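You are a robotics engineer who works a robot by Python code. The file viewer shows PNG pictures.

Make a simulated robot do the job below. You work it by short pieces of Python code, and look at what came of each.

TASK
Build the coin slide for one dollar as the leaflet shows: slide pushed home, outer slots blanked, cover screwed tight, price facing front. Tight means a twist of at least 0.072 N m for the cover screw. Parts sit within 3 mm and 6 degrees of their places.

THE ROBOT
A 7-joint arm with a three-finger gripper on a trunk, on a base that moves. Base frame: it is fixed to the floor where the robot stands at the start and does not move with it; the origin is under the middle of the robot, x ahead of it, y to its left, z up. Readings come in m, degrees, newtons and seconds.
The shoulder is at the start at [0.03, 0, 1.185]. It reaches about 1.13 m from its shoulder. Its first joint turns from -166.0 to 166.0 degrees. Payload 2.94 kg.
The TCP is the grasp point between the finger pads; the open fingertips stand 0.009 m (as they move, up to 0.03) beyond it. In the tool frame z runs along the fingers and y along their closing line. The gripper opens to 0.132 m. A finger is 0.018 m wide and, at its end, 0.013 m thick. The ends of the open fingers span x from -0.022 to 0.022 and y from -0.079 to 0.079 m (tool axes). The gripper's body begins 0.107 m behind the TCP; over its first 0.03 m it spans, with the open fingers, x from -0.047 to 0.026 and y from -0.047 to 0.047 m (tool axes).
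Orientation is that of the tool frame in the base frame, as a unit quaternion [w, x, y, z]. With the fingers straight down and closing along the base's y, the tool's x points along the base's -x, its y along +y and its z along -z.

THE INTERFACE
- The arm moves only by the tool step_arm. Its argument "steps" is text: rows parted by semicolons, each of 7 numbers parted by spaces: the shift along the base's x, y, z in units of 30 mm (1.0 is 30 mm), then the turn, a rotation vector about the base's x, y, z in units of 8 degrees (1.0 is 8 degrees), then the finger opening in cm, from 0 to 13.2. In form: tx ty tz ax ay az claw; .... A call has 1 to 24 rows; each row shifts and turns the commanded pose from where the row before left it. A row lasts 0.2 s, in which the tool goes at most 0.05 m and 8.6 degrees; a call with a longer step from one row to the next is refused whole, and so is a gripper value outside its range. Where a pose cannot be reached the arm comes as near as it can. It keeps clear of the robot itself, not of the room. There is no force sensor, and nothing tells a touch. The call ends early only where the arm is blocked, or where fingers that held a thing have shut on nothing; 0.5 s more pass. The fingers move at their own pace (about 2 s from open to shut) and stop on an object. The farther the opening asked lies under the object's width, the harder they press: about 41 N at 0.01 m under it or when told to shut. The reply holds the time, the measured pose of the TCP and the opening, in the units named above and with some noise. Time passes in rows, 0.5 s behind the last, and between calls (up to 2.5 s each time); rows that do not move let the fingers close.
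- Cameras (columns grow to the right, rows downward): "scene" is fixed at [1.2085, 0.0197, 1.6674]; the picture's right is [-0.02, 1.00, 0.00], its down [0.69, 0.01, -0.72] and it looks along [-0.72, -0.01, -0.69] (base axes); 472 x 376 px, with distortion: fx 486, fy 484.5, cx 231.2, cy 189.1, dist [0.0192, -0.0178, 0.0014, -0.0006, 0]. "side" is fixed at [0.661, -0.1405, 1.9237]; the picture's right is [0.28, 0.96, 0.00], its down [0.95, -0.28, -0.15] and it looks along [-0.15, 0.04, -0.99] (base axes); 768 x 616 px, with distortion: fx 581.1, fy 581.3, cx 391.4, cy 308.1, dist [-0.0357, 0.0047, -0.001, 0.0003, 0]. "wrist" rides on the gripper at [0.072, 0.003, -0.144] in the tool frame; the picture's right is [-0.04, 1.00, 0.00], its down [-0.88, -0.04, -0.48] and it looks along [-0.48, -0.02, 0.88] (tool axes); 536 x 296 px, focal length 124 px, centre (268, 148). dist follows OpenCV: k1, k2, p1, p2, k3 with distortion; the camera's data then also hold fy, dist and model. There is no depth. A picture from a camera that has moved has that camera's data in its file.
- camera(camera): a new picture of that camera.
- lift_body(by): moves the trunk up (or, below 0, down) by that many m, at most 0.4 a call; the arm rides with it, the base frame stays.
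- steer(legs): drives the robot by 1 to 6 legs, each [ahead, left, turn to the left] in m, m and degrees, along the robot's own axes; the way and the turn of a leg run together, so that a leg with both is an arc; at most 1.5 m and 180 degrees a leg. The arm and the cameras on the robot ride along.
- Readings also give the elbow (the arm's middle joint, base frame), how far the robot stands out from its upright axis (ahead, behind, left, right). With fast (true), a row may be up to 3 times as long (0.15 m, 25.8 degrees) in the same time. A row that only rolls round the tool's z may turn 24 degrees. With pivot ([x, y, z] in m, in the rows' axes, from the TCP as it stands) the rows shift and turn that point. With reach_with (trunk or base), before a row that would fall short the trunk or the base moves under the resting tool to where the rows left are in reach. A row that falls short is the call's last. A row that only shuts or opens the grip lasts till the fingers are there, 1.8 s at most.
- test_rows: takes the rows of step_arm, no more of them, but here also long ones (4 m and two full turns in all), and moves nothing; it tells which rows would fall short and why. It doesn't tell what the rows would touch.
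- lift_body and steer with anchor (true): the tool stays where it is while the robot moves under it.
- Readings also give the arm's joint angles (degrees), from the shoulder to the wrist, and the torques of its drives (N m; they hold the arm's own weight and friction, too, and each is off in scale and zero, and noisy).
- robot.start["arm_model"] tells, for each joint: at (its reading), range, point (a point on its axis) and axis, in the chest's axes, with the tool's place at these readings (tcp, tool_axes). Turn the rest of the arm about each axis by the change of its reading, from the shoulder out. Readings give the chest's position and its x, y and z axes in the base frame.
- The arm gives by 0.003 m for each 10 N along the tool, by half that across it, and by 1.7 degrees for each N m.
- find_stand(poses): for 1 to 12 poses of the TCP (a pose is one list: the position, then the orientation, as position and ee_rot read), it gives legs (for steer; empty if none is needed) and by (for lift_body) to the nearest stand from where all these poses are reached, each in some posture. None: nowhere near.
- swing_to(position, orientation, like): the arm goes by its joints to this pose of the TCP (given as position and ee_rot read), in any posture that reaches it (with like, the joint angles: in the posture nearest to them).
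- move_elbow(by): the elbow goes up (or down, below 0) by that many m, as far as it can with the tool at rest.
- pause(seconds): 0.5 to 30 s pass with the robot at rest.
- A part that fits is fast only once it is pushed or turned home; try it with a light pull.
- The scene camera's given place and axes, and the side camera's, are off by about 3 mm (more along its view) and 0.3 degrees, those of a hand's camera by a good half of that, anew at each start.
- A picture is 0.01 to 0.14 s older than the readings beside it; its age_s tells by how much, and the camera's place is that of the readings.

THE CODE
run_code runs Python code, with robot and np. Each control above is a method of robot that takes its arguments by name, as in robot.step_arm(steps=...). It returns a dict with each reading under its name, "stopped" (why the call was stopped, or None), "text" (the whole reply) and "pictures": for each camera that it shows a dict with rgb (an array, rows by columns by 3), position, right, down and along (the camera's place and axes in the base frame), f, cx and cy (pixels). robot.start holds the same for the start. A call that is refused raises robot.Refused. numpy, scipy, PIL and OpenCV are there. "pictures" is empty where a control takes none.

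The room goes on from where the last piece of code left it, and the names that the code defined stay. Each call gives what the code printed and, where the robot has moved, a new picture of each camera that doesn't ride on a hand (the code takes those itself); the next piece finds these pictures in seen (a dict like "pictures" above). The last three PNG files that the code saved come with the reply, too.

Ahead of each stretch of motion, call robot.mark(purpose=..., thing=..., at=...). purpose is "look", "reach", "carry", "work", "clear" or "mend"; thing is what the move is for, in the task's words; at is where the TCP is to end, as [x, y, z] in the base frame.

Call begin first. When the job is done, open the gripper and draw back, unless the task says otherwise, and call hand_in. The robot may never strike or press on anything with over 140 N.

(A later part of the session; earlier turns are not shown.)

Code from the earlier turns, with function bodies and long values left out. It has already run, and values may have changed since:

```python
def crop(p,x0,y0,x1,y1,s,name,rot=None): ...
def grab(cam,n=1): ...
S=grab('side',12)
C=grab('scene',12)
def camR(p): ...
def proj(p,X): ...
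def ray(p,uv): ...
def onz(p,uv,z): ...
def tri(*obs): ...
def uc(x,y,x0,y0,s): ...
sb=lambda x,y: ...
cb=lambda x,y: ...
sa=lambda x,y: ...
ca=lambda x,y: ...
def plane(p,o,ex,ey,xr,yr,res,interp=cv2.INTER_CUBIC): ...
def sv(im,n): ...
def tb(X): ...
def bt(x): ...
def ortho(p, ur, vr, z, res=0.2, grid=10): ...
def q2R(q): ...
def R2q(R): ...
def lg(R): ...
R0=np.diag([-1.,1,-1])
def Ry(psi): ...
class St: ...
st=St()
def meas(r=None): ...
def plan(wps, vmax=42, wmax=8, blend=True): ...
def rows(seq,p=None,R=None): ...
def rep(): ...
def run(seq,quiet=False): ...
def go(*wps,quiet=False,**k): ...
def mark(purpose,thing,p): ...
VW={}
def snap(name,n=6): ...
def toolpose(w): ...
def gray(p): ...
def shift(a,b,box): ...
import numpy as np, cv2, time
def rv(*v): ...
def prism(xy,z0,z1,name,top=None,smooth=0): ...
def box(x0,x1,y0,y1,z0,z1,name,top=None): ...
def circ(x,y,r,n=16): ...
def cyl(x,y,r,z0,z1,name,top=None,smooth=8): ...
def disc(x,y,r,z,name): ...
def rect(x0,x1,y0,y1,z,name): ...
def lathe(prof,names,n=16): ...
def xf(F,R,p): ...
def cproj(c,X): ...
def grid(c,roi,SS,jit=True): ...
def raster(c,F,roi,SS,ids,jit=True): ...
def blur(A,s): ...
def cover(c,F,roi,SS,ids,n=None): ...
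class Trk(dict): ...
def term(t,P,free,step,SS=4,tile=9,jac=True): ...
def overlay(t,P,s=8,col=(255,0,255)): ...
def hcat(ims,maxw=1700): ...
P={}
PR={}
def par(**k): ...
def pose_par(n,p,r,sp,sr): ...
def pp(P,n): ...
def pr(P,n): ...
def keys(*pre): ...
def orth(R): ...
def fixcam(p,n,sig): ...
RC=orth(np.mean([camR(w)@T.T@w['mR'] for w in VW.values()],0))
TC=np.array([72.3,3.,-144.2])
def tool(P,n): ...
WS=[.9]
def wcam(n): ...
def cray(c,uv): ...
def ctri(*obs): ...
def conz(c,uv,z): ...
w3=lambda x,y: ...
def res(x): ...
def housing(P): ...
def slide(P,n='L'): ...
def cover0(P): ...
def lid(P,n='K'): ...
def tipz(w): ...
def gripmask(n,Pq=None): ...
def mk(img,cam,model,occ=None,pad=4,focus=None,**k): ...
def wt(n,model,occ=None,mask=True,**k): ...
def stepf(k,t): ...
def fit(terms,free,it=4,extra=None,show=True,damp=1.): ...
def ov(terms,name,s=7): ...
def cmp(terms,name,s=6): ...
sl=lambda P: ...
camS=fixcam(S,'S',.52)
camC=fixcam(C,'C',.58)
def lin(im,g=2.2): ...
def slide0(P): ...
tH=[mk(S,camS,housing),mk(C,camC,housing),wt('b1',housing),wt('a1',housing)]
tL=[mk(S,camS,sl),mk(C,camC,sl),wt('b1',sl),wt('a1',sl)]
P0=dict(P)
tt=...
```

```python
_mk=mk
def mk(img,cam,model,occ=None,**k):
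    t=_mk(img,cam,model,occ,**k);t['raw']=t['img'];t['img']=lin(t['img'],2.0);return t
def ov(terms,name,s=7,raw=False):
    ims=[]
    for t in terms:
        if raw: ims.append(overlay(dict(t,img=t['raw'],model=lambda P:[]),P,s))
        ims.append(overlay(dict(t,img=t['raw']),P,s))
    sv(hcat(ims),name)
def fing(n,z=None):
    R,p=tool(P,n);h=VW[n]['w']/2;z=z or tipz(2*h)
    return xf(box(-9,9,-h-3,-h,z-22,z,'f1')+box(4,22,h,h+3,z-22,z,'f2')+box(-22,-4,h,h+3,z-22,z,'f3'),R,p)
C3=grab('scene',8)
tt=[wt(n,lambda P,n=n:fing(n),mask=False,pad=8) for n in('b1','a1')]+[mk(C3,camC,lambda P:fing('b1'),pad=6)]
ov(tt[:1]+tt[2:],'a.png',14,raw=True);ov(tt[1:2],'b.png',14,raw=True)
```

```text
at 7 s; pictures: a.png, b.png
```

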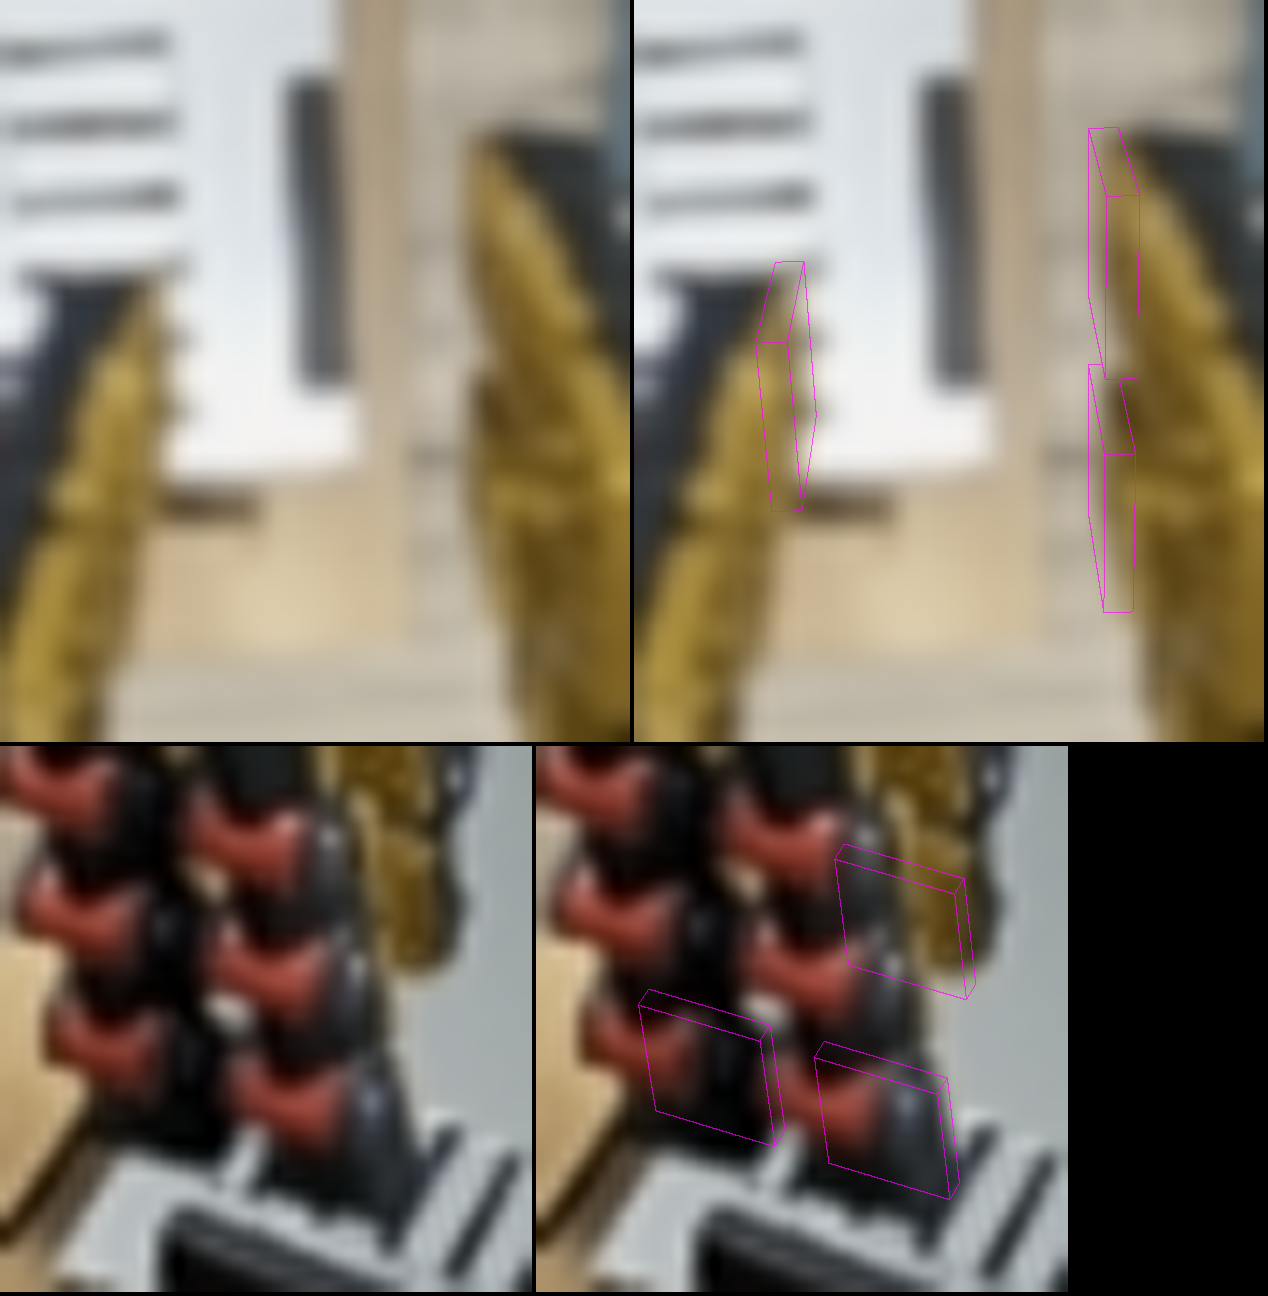

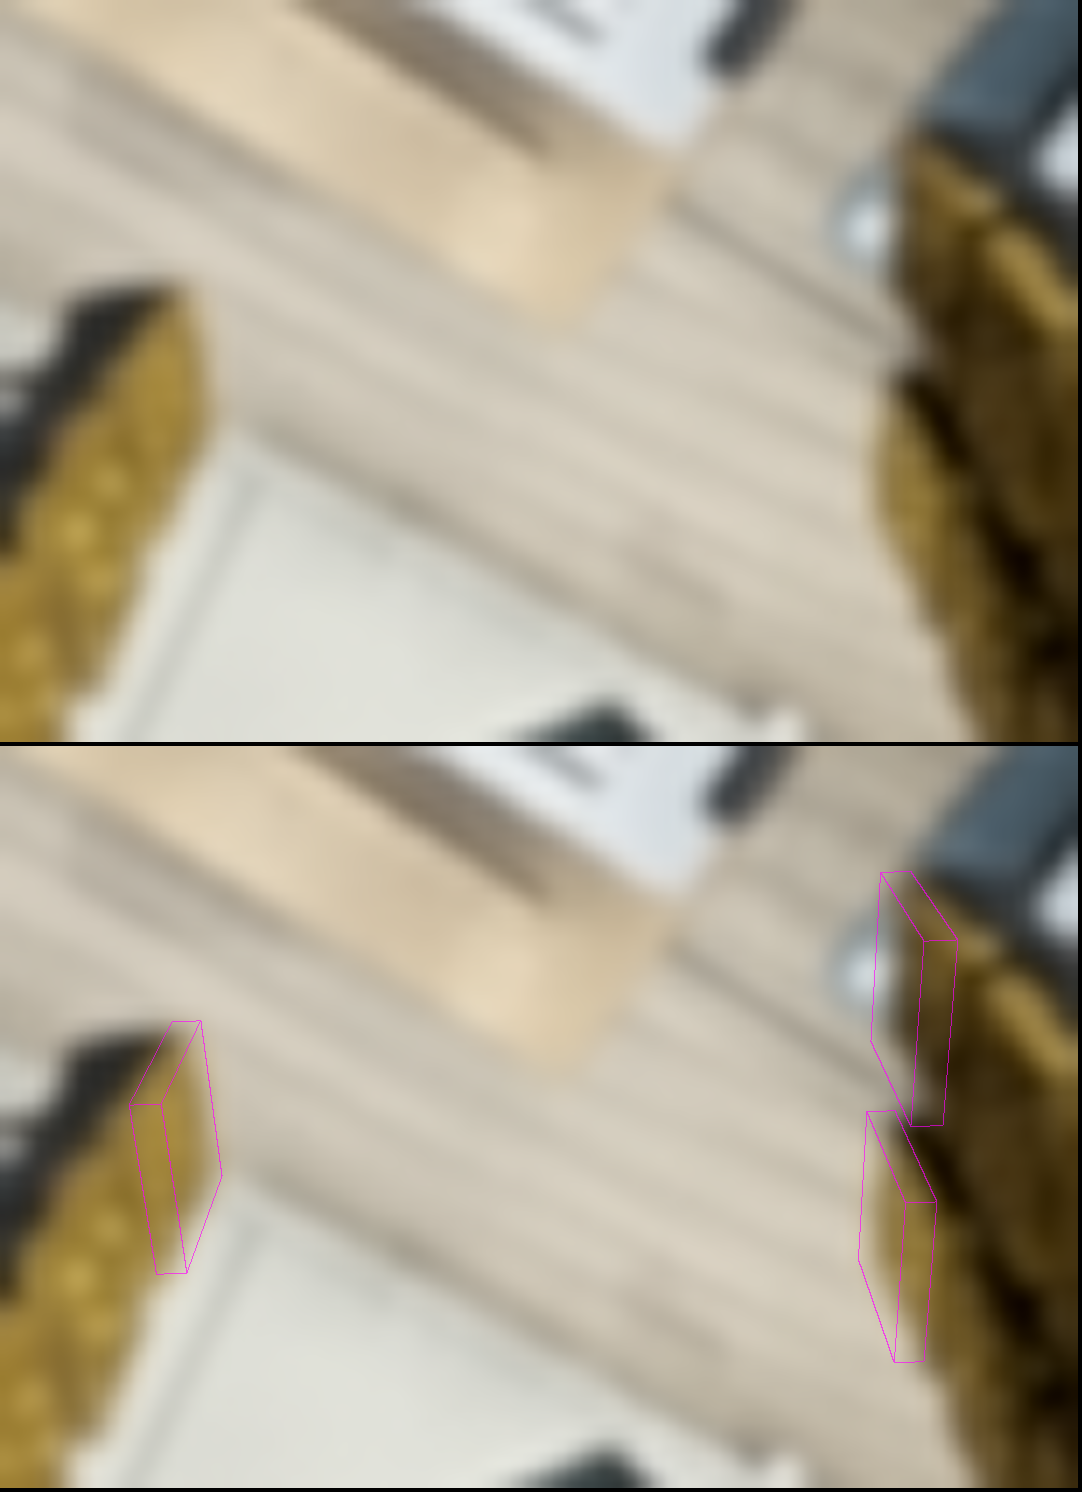

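```python
def off(n):
    R,p=tool(P,n);w=VW[n];return p-w['cp'],R@w['cR'].T
def aim(n,p,R):
    dp,dR=off(n);return np.array(p)-dp,dR.T@R
def settle(seq,k=2): return seq+[seq[-1]]*k
def mv(*wps,k=2,**kw): return run(settle(plan(wps,**kw),k))
print(off('b1')[0],lg(off('b1')[1]))
RL,pL=pr(P,'L'),pp(P,'L')
mark('reach','slide',pL+RL@[0,-3.9,31])
p,R=aim('b1',pL+RL@[0,-3.9,52],RL@R0)
mv((p,R,22,20));snap('b2',10);C4=grab('scene',8)
t2=[wt('b2',housing),wt('b2',sl)]
fit(t2,keys('b2'),4);print(off('b2')[0],lg(off('b2')[1]))
ov(t2,'a.png',6);crop(VW['b2'],0,0,536,296,3,'b.png')
```

```text
[-0.9867  2.8561 -0.277 ] [-0.3827  0.2165  0.1013]
t 8.5 cmd [603.59  91.23 940.48] meas-cmd [-2.98  0.29  1.42] rot [-0.12  0.15  0.13] w 22.0 stop None tq [-0.31, -25.76, -21.22, -10.34, -0.57, -0.36, -0.32]
rms [6.8, 8.0] last step 0.04 1s
b2_x=-0.40(0.03) b2_rx=-0.07(0.02) b2_y=0.81(0.03) b2_ry=-0.07(0.02) b2_z=-0.01(0.04) b2_rz=0.15(0.01)
[-2.6626  1.4843  1.4612] [-0.1738  0.0701  0.2738]
at 8 s; pictures: scene, side, a.png, b.png
```

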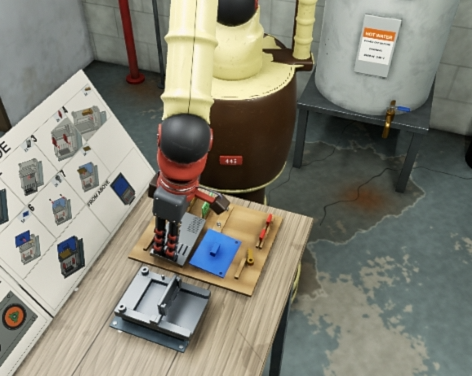

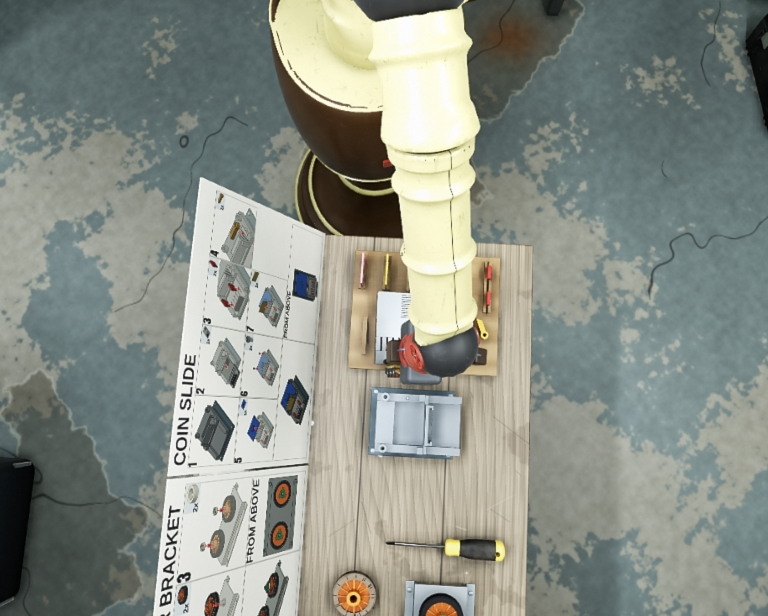

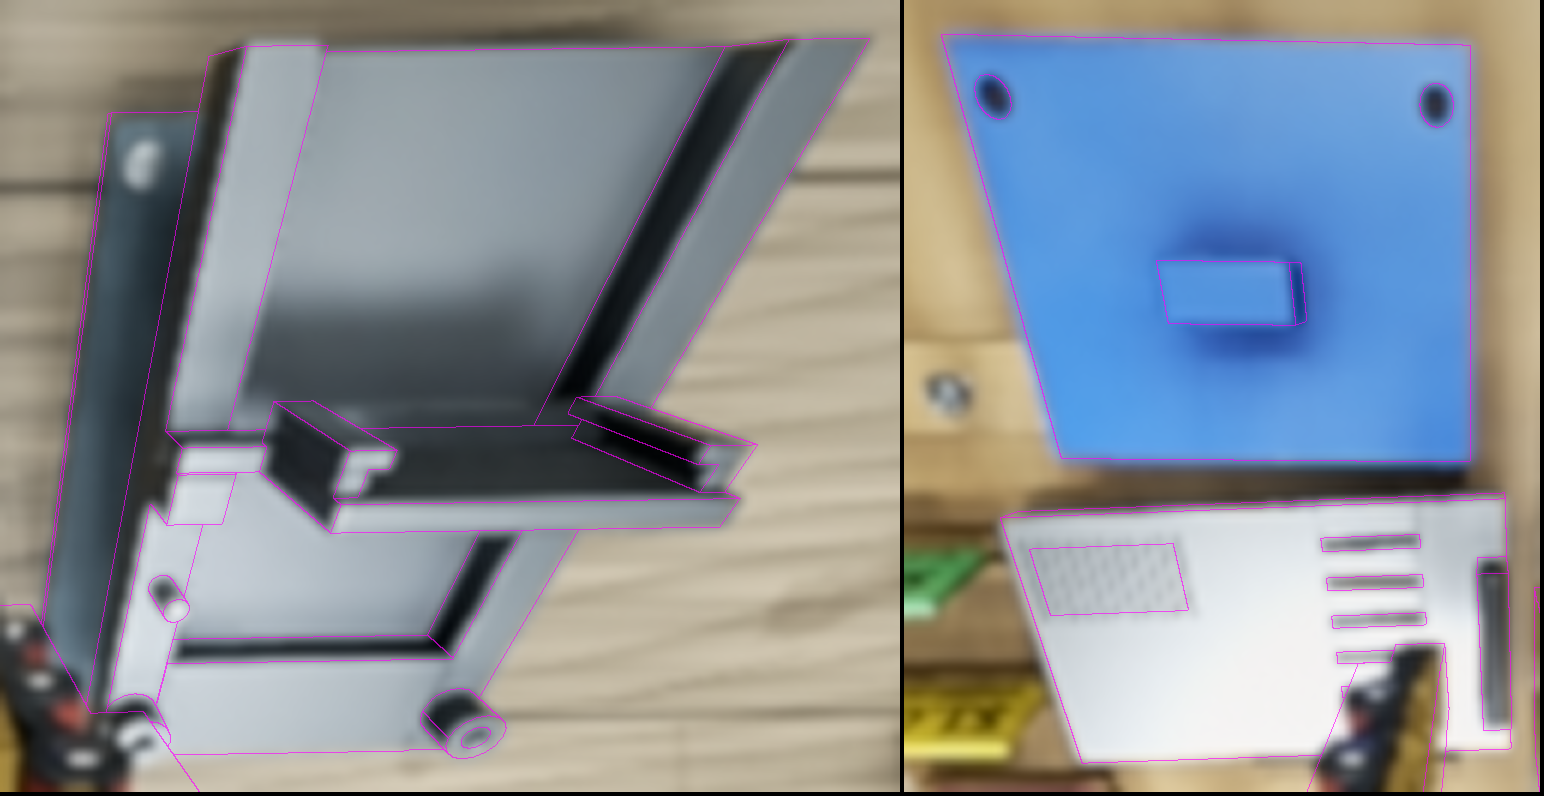

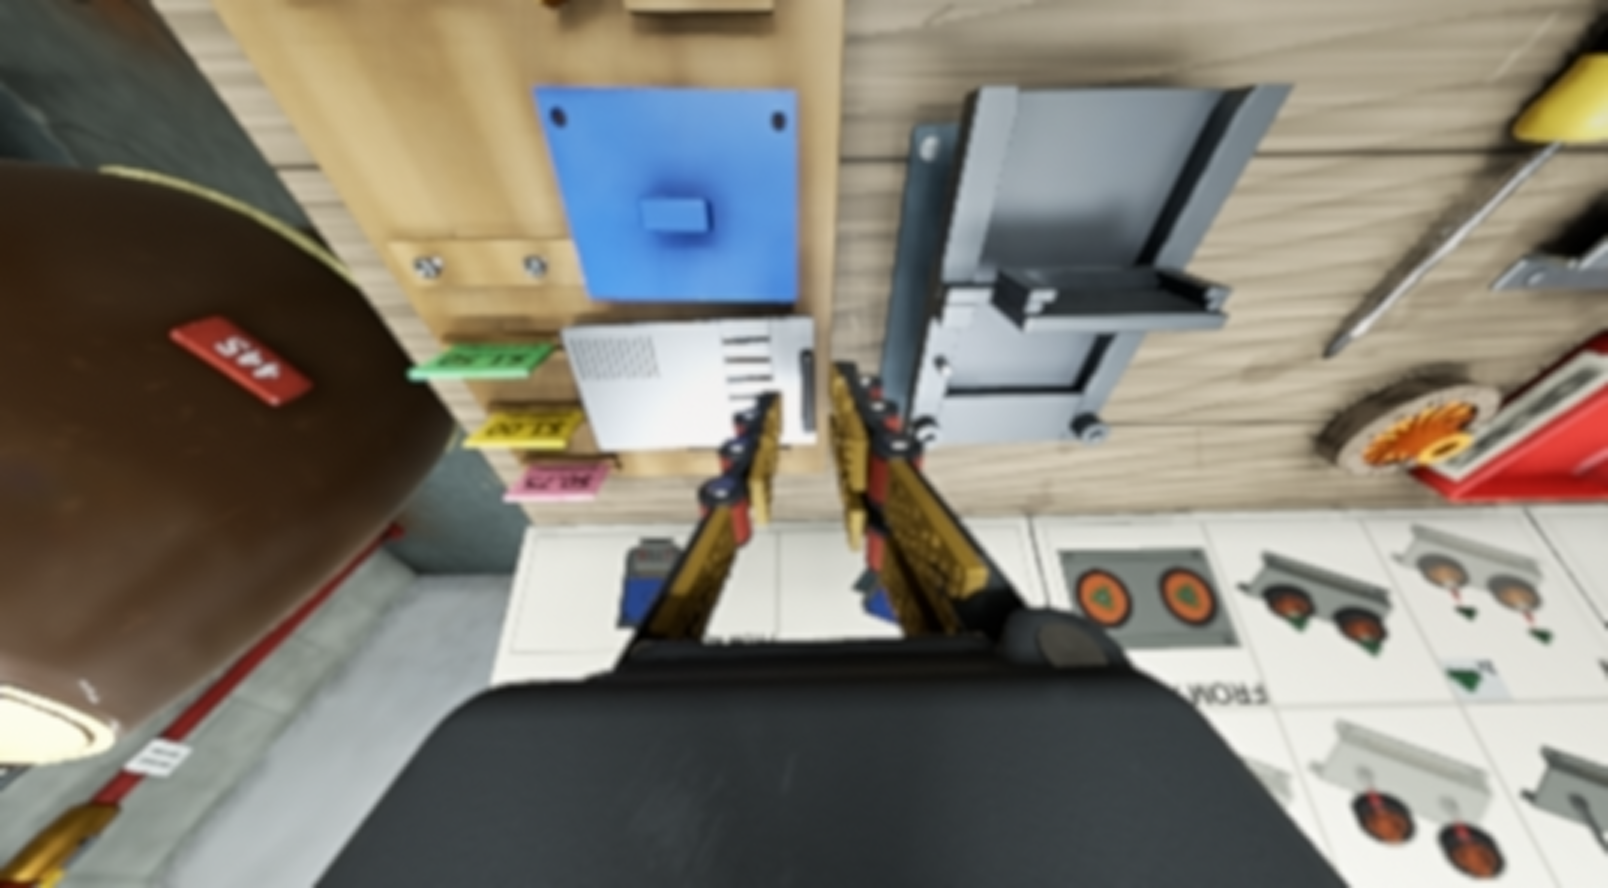

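```python
def wcam(n):
    if n+'_x' not in P: pose_par(n,(0,0,0),(0,0,0),.6,.08)
    def f(P):
        R,p=tool(P,n);return dict(R=RC@pr(P,'M').T@R.T,p=p+R@(TC+pp(P,'M')),f=124.4,fy=124.4,cx=267.5,cy=147.5,dist=None,sig=WS[0])
    return f
tH=[mk(S,camS,housing,wt=.5),mk(C,camC,housing),wt('b1',housing),wt('a1',housing),wt('b2',housing)]
tL=[mk(S,camS,sl,wt=.5),mk(C,camC,sl),wt('b1',sl),wt('a1',sl),wt('b2',sl)]
fit(tH+tL,[k for k in keys('H','h','L','s','K','k','S','C','M','a1','b1','b2') if k not in('k_t','h_pw','h_pb','h_pf')],4)
tt=[wt('b2',lambda P:fing('b2',28),mask=False,pad=8),mk(C4,camC,lambda P:fing('b2',28),pad=6)]
ov(tt,'a.png',14,raw=True)
R,p=tool(P,'b2');RL,pL=pr(P,'L'),pp(P,'L');print(RL.T@(p-pL),lg(RL.T@R@R0))
```

```text
rms [14.7, 11.2, 6.6, 7.6, 6.2, 13.5, 10.2, 7.1, 8.0, 7.4] last step 0.23 27s
S_x=-1.64(0.43) S_rx=-0.08(0.08) S_y=-3.62(0.42) S_ry=0.07(0.07) S_z=-1.19(0.48) S_rz=0.33(0.03) C_x=-3.80(0.44) C_rx=0.03(0.04) C_y=1.96(0.42) C_ry=0.06(0.04) C_z=-1.13(0.45) C_rz=0.35(0.03) M_x=-0.37(0.13) M_rx=-0.06(0.02) M_y=-1.38(0.15) M_ry=-0.16(0.02) M_z=0.57(0.17) M_rz=-0.44(0.02) a1_x=1.90(0.44) a1_rx=-0.15(0.05) a1_y=0.60(0.42) a1_ry=0.11(0.05) a1_z=-1.08(0.42) a1_rz=-0.01(0.03) H_x=708.17(0.43) H_rx=-0.02(0.02) H_y=70.08(0.42) H_ry=0.01(0.02) H_z=907.33(0.43) H_rz=0.21(0.03) h_w=49.95(0.03) h_in=36.56(0.04) h_back=-13.81(0.09) h_front=131.70(0.07) h_rear=16.57(0.08) h_fl=-11.34(0.07) h_bot=-16.96(0.35) h_bs=43.07(0.05) h_br=6.90(0.07) h_hr=3.41(0.09) h_bh=12.03(0.09) h_pv=37.85(0.12) h_pr=2.83(0.08) h_ph=12.17(0.33) h_p0=58.36(0.10) h_p1=68.43(0.08) h_b1=73.52(0.07) h_pi=38.09(0.15) h_brh=11.51(0.10) h_ww=33.17(0.05) h_wh=41.77(0.11) h_gi=28.72(0.10) h_g1=77.87(0.10) h_g2=80.91(0.09) h_li=25.39(0.08) h_gh=38.28(0.09) h_g0=10.17(0.41) h_rh=-0.02(0.12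) h_basez=-40.52(0.24) h_bw=60.26(0.09) h_bb=-27.02(0.29) h_bf=124.52(0.15) L_x=606.92(0.43) L_rx=-11.43(0.14) L_y=83.52(0.42) L_ry=-0.06(0.11) L_z=888.78(0.44) L_rz=-88.48(0.04) s_w=36.17(0.03) s_l=129.65(0.13) s_t=8.54(0.38) s_pitch=10.50(0.01) s_s0=22.36(0.13) s_s1=48.10(0.12) s_sw=1.65(0.04) s_hw=21.26(0.09) s_h0=0.08(0.09) s_h1=7.69(0.10) s_hh=16.17(0.24) K_x=549.08(0.43) K_rx=-7.18(0.15) K_y=195.89(0.42) K_ry=0.47(0.12) K_z=874.86(0.44) K_rz=178.86(0.04) k_w=49.90(0.05) k_b=-8.92(0.05) k_f=67.30(0.07) k_hs=42.92(0.05) k_hr=3.12(0.04) k_kw=13.10(0.10) k_k0=26.49(0.09) k_k1=37.47(0.10) k_kh=11.92(0.30) b1_x=-0.03(0.40) b1_rx=-0.03(0.03) b1_y=-0.37(0.40) b1_ry=0.02(0.03) b1_z=0.45(0.40) b1_rz=0.01(0.02) b2_x=-0.18(0.40) b2_rx=0.07(0.03) b2_y=0.36(0.40) b2_ry=-0.06(0.03) b2_z=-0.05(0.40) b2_rz=0.11(0.02)
[ 1.8025 -5.7601 53.8082] [ 0.6177  0.6251 -0.0212]
at 8 s; pictures: a.png
```

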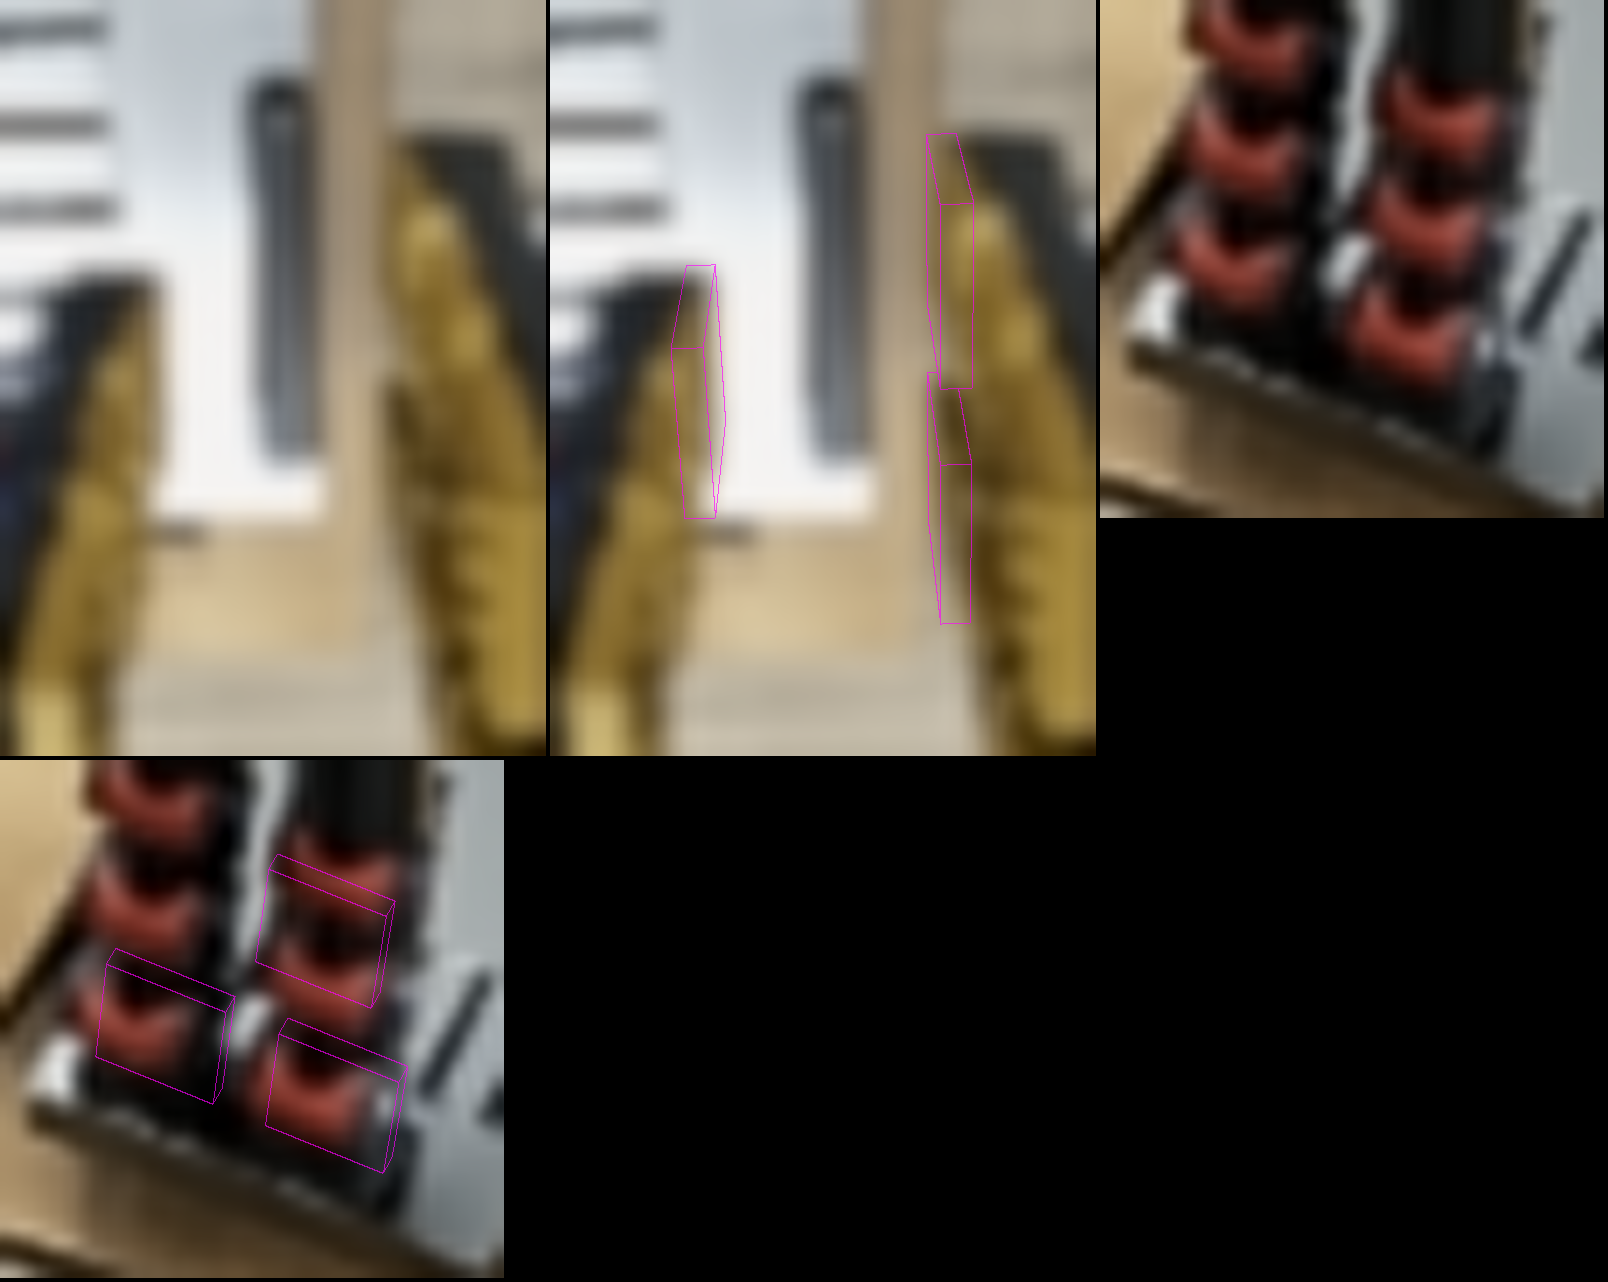

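```python
p,R=aim('b2',pL+RL@[0,-4.3,31],RL@R0)
mv((p,R,22,9),k=1);snap('b3',8)
fit([wt('b3',housing),wt('b3',sl)],keys('b3'),3)
R,p=tool(P,'b3');e=RL.T@(p-pL);print(e,lg(RL.T@R@R0))
if abs(e[1]+4.2)<1.5 and e[2]<32.5:
    mv((None,None,0));snap('b4',8)
    crop(VW['b4'],150,60,400,200,6,'a.png')
```

```text
t 9.6 cmd [605.03  88.51 917.76] meas-cmd [-1.89  1.23  1.44] rot [-0.14  0.02  0.26] w 22.0 stop None tq [-1.45, -26.25, -21.36, -8.91, -0.71, -0.44, -0.27]
rms [6.2, 7.6] last step 0.02 1s
b3_x=-0.33(0.02) b3_rx=0.03(0.02) b3_y=-0.38(0.02) b3_ry=-0.05(0.01) b3_z=0.23(0.03) b3_rz=0.09(0.01)
[ 0.7599 -3.5098 31.5052] [ 0.1128 -0.08    0.0867]
t 11.5 cmd [605.03  88.51 917.76] meas-cmd [-1.    0.49  1.24] rot [-0.14  0.02  0.26] w 7.8 stop None tq [-1.62, -25.52, -21.45, -9.45, -0.55, -0.35, -0.41]
at 12 s; pictures: scene, side, a.png
```

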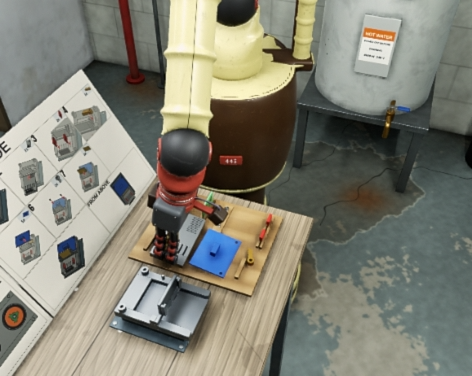

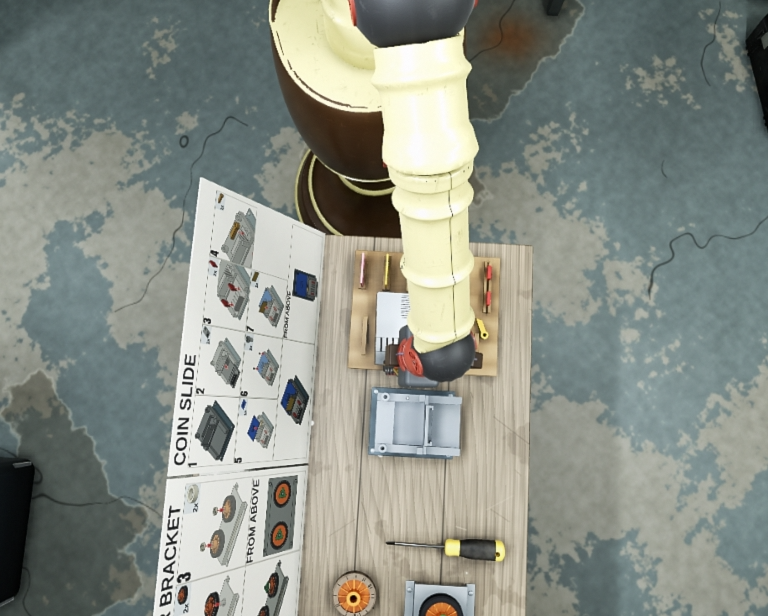

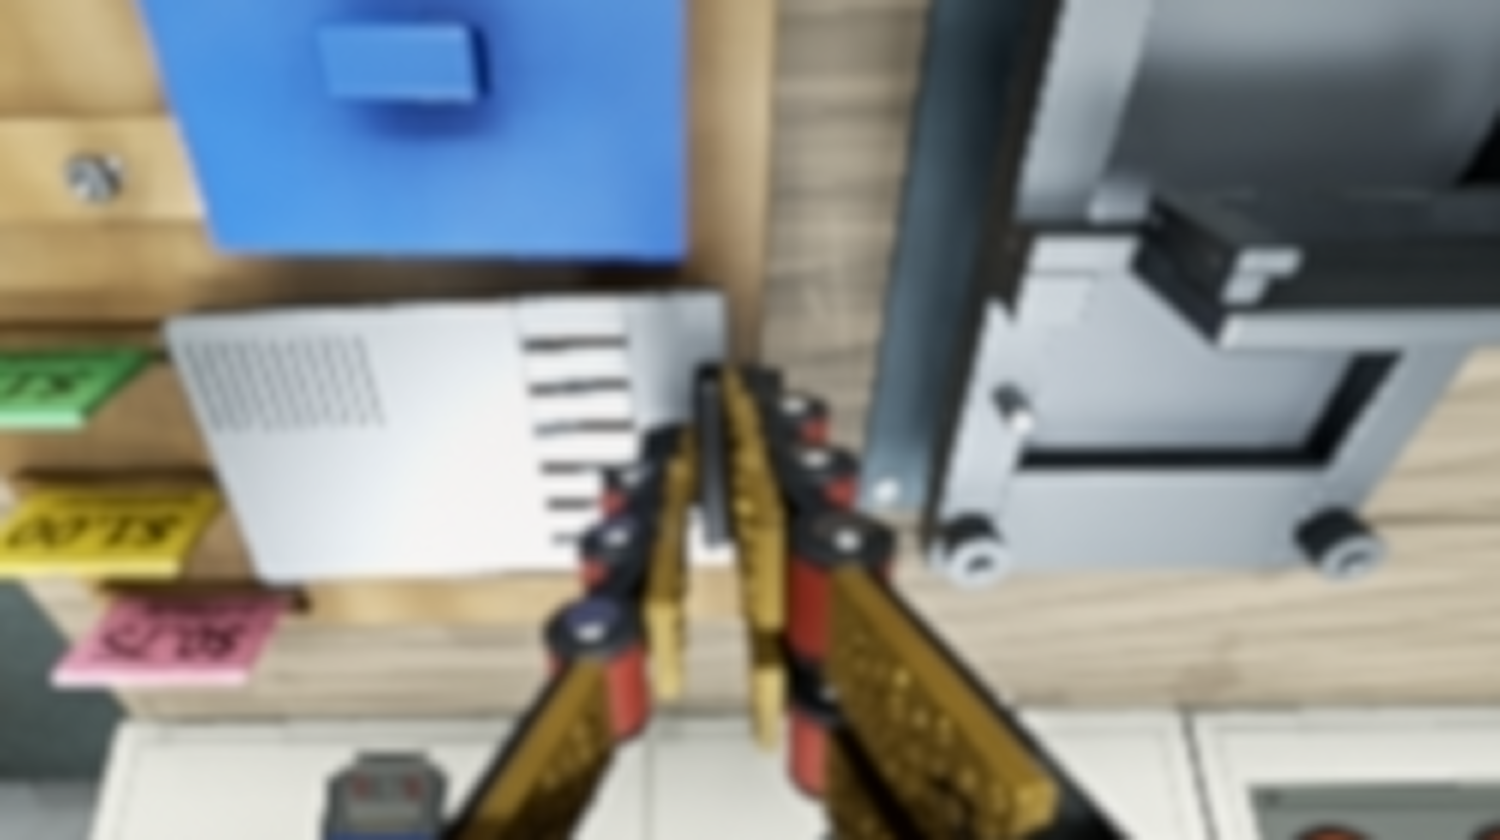

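```python
def held(model0,n,g='G'):
    # pose g is given in the upright hand frame (tool axes times R0)
    def f(P):
        R,p=tool(P,n);Rh=R@R0;return xf(model0(P),Rh@pr(P,g),p+Rh@pp(P,g))
    return f
def world(n,g='G',Q=None):
    Q=Q or P;R,p=tool(Q,n);Rh=R@R0;return Rh@pr(Q,g),p+Rh@pp(Q,g)
fit([wt('b4',housing),wt('b4',lid)],keys('b4'),3)
pose_par('G',(-.7,3.8,-31.5),(0,0,0),2,3)
fit([wt('b4',held(slide0,'b4'))],keys('G'),4)
mark('carry','slide',(708,305,965))
mv((st.p+[1,0,20],None,0,10),((607,105,1000),Ry(-84),0,28),k=1);snap('c1',8);C5=grab('scene',8)
t=[wt('c1',held(slide0,'c1'))]
fit(t,keys('G'),5);ov(t,'a.png',8);crop(C5,115,140,265,290,7,'b.png')
```

```text
rms [6.0, 5.6] last step 0.06 1s
b4_x=-0.70(0.02) b4_rx=0.02(0.02) b4_y=-0.16(0.02) b4_ry=-0.11(0.01) b4_z=0.15(0.04) b4_rz=0.00(0.01)
rms [9.3] last step 0.10 0s
G_x=-1.15(0.09) G_rx=-0.39(0.14) G_y=4.09(0.10) G_ry=-0.37(0.20) G_z=-31.91(0.22) G_rz=0.27(0.07)
t 13.3 cmd [ 607.  105. 1000.] meas-cmd [-1.2   0.81  4.1 ] rot [-0.29  0.18 -0.04] w 7.8 stop None tq [-0.19, -25.18, -22.34, -11.29, -0.34, -0.5, -0.4]
rms [11.8] last step 0.02 0s
G_x=-1.18(0.09) G_rx=-0.14(0.15) G_y=4.03(0.09) G_ry=-0.30(0.20) G_z=-32.14(0.21) G_rz=0.41(0.08)
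at 13 s; pictures: scene, side, a.png, b.png
```

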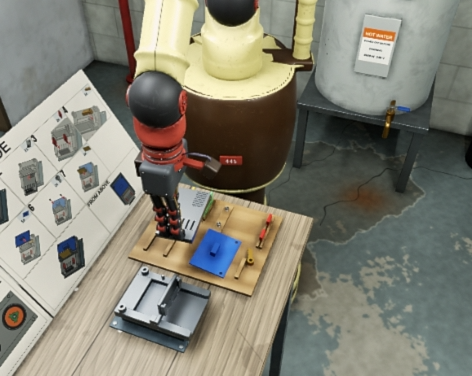

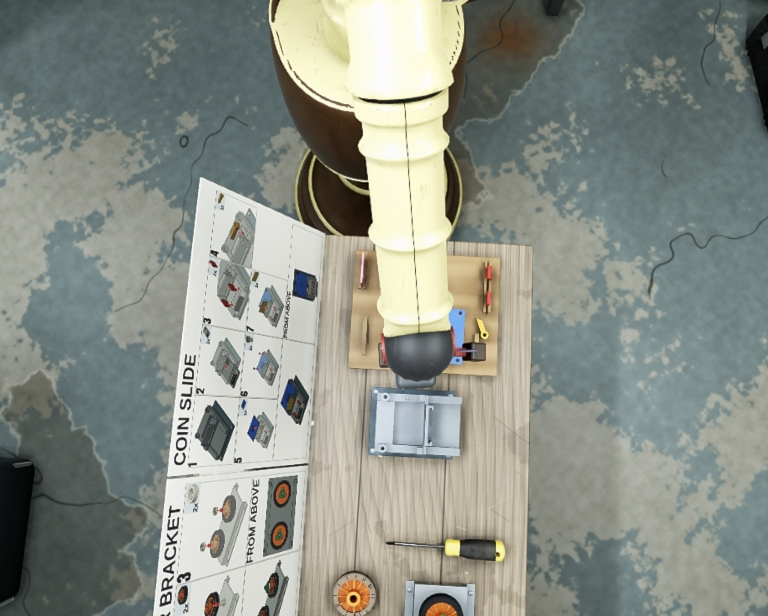

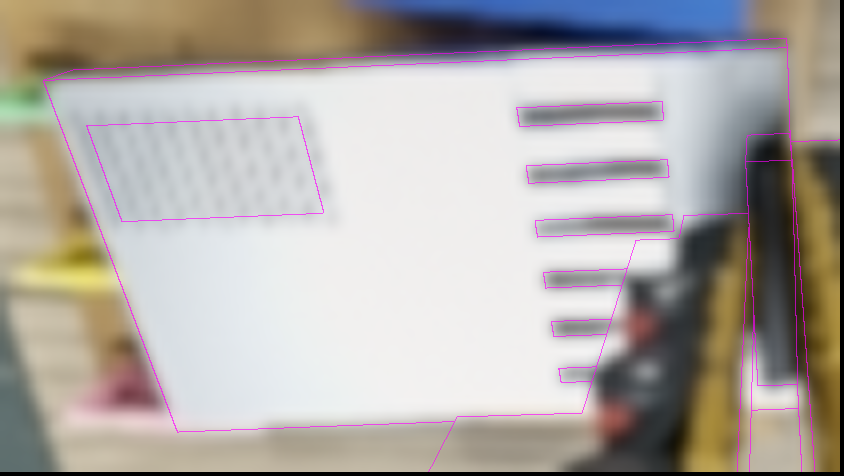

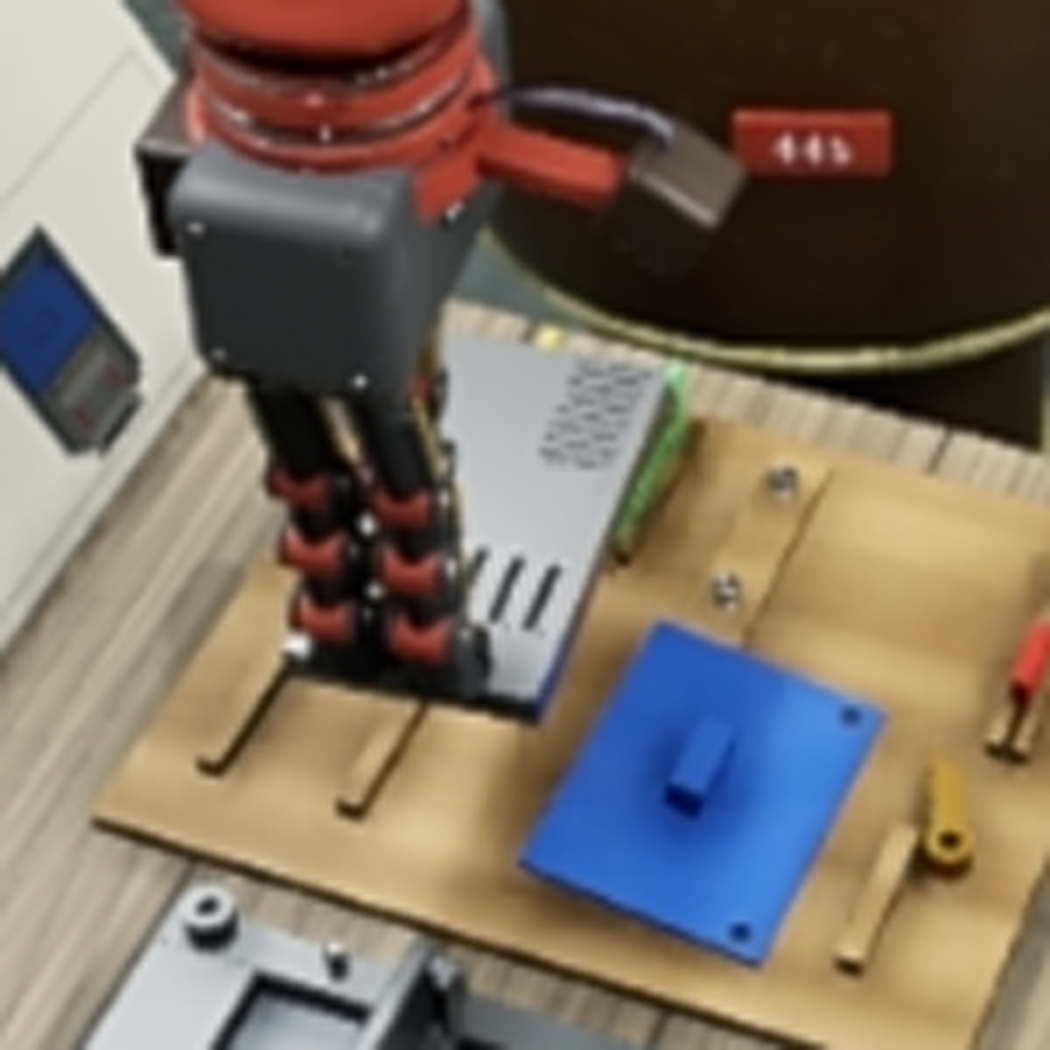

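```python
def hand_for(Rw,pw,g='G'):
    Rh=Rw@pr(P,g).T;return pw-Rh@pp(P,g),Rh@R0
RH,pH=pr(P,'H'),pp(P,'H')
p,R=aim('b4',*hand_for(RH,pH+RH@[0,131.7+130+8,1]));print(p)
mv(((655,250,1000),Ry(-45),0),((700,335,972),Ry(-10),0),(p,R,0,14));snap('c2',10);C6=grab('scene',8);S6=grab('side',8)
m=lambda P:housing(P)+held(slide0,'c2')(P)
t=[wt('c2',m),mk(C6,camC,m,gripmask('c2')),wt('c2',lid)]
fit(t,keys('G','c2')+['s_t'],5);ov(t[:2],'a.png',6);crop(S6,350,360,580,490,6,'b.png')
Rw,pw=world('c2');print('origin',RH.T@(pw-pH),'tip',RH.T@(pw+Rw@[0,-130,0]-pH),lg(RH.T@Rw),off('c2')[0])
```

```text
[710.105  335.8531 938.8186]
t 16.8 cmd [710.1  335.85 938.82] meas-cmd [-0.61  2.5   0.88] rot [-0.13  0.01  0.01] w 7.8 stop None tq [-0.69, -36.15, -26.35, -13.19, -0.3, -0.51, -0.4]
rms [10.5, 11.0, 6.1] last step 0.17 5s
G_x=-1.12(0.05) G_rx=-0.09(0.08) G_y=4.20(0.07) G_ry=0.48(0.12) G_z=-31.89(0.13) G_rz=0.22(0.05) c2_x=-1.14(0.08) c2_rx=0.28(0.02) c2_y=0.45(0.05) c2_ry=0.06(0.02) c2_z=0.55(0.09) c2_rz=-0.07(0.02) s_t=9.73(0.41)
origin [ -0.1834 272.6387   1.7853] tip [ -1.4664 142.6472   1.0265] [ 0.3383  0.7897 -0.5632] [-1.8591  2.4284  2.0651]
at 17 s; pictures: scene, side, a.png, b.png
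```

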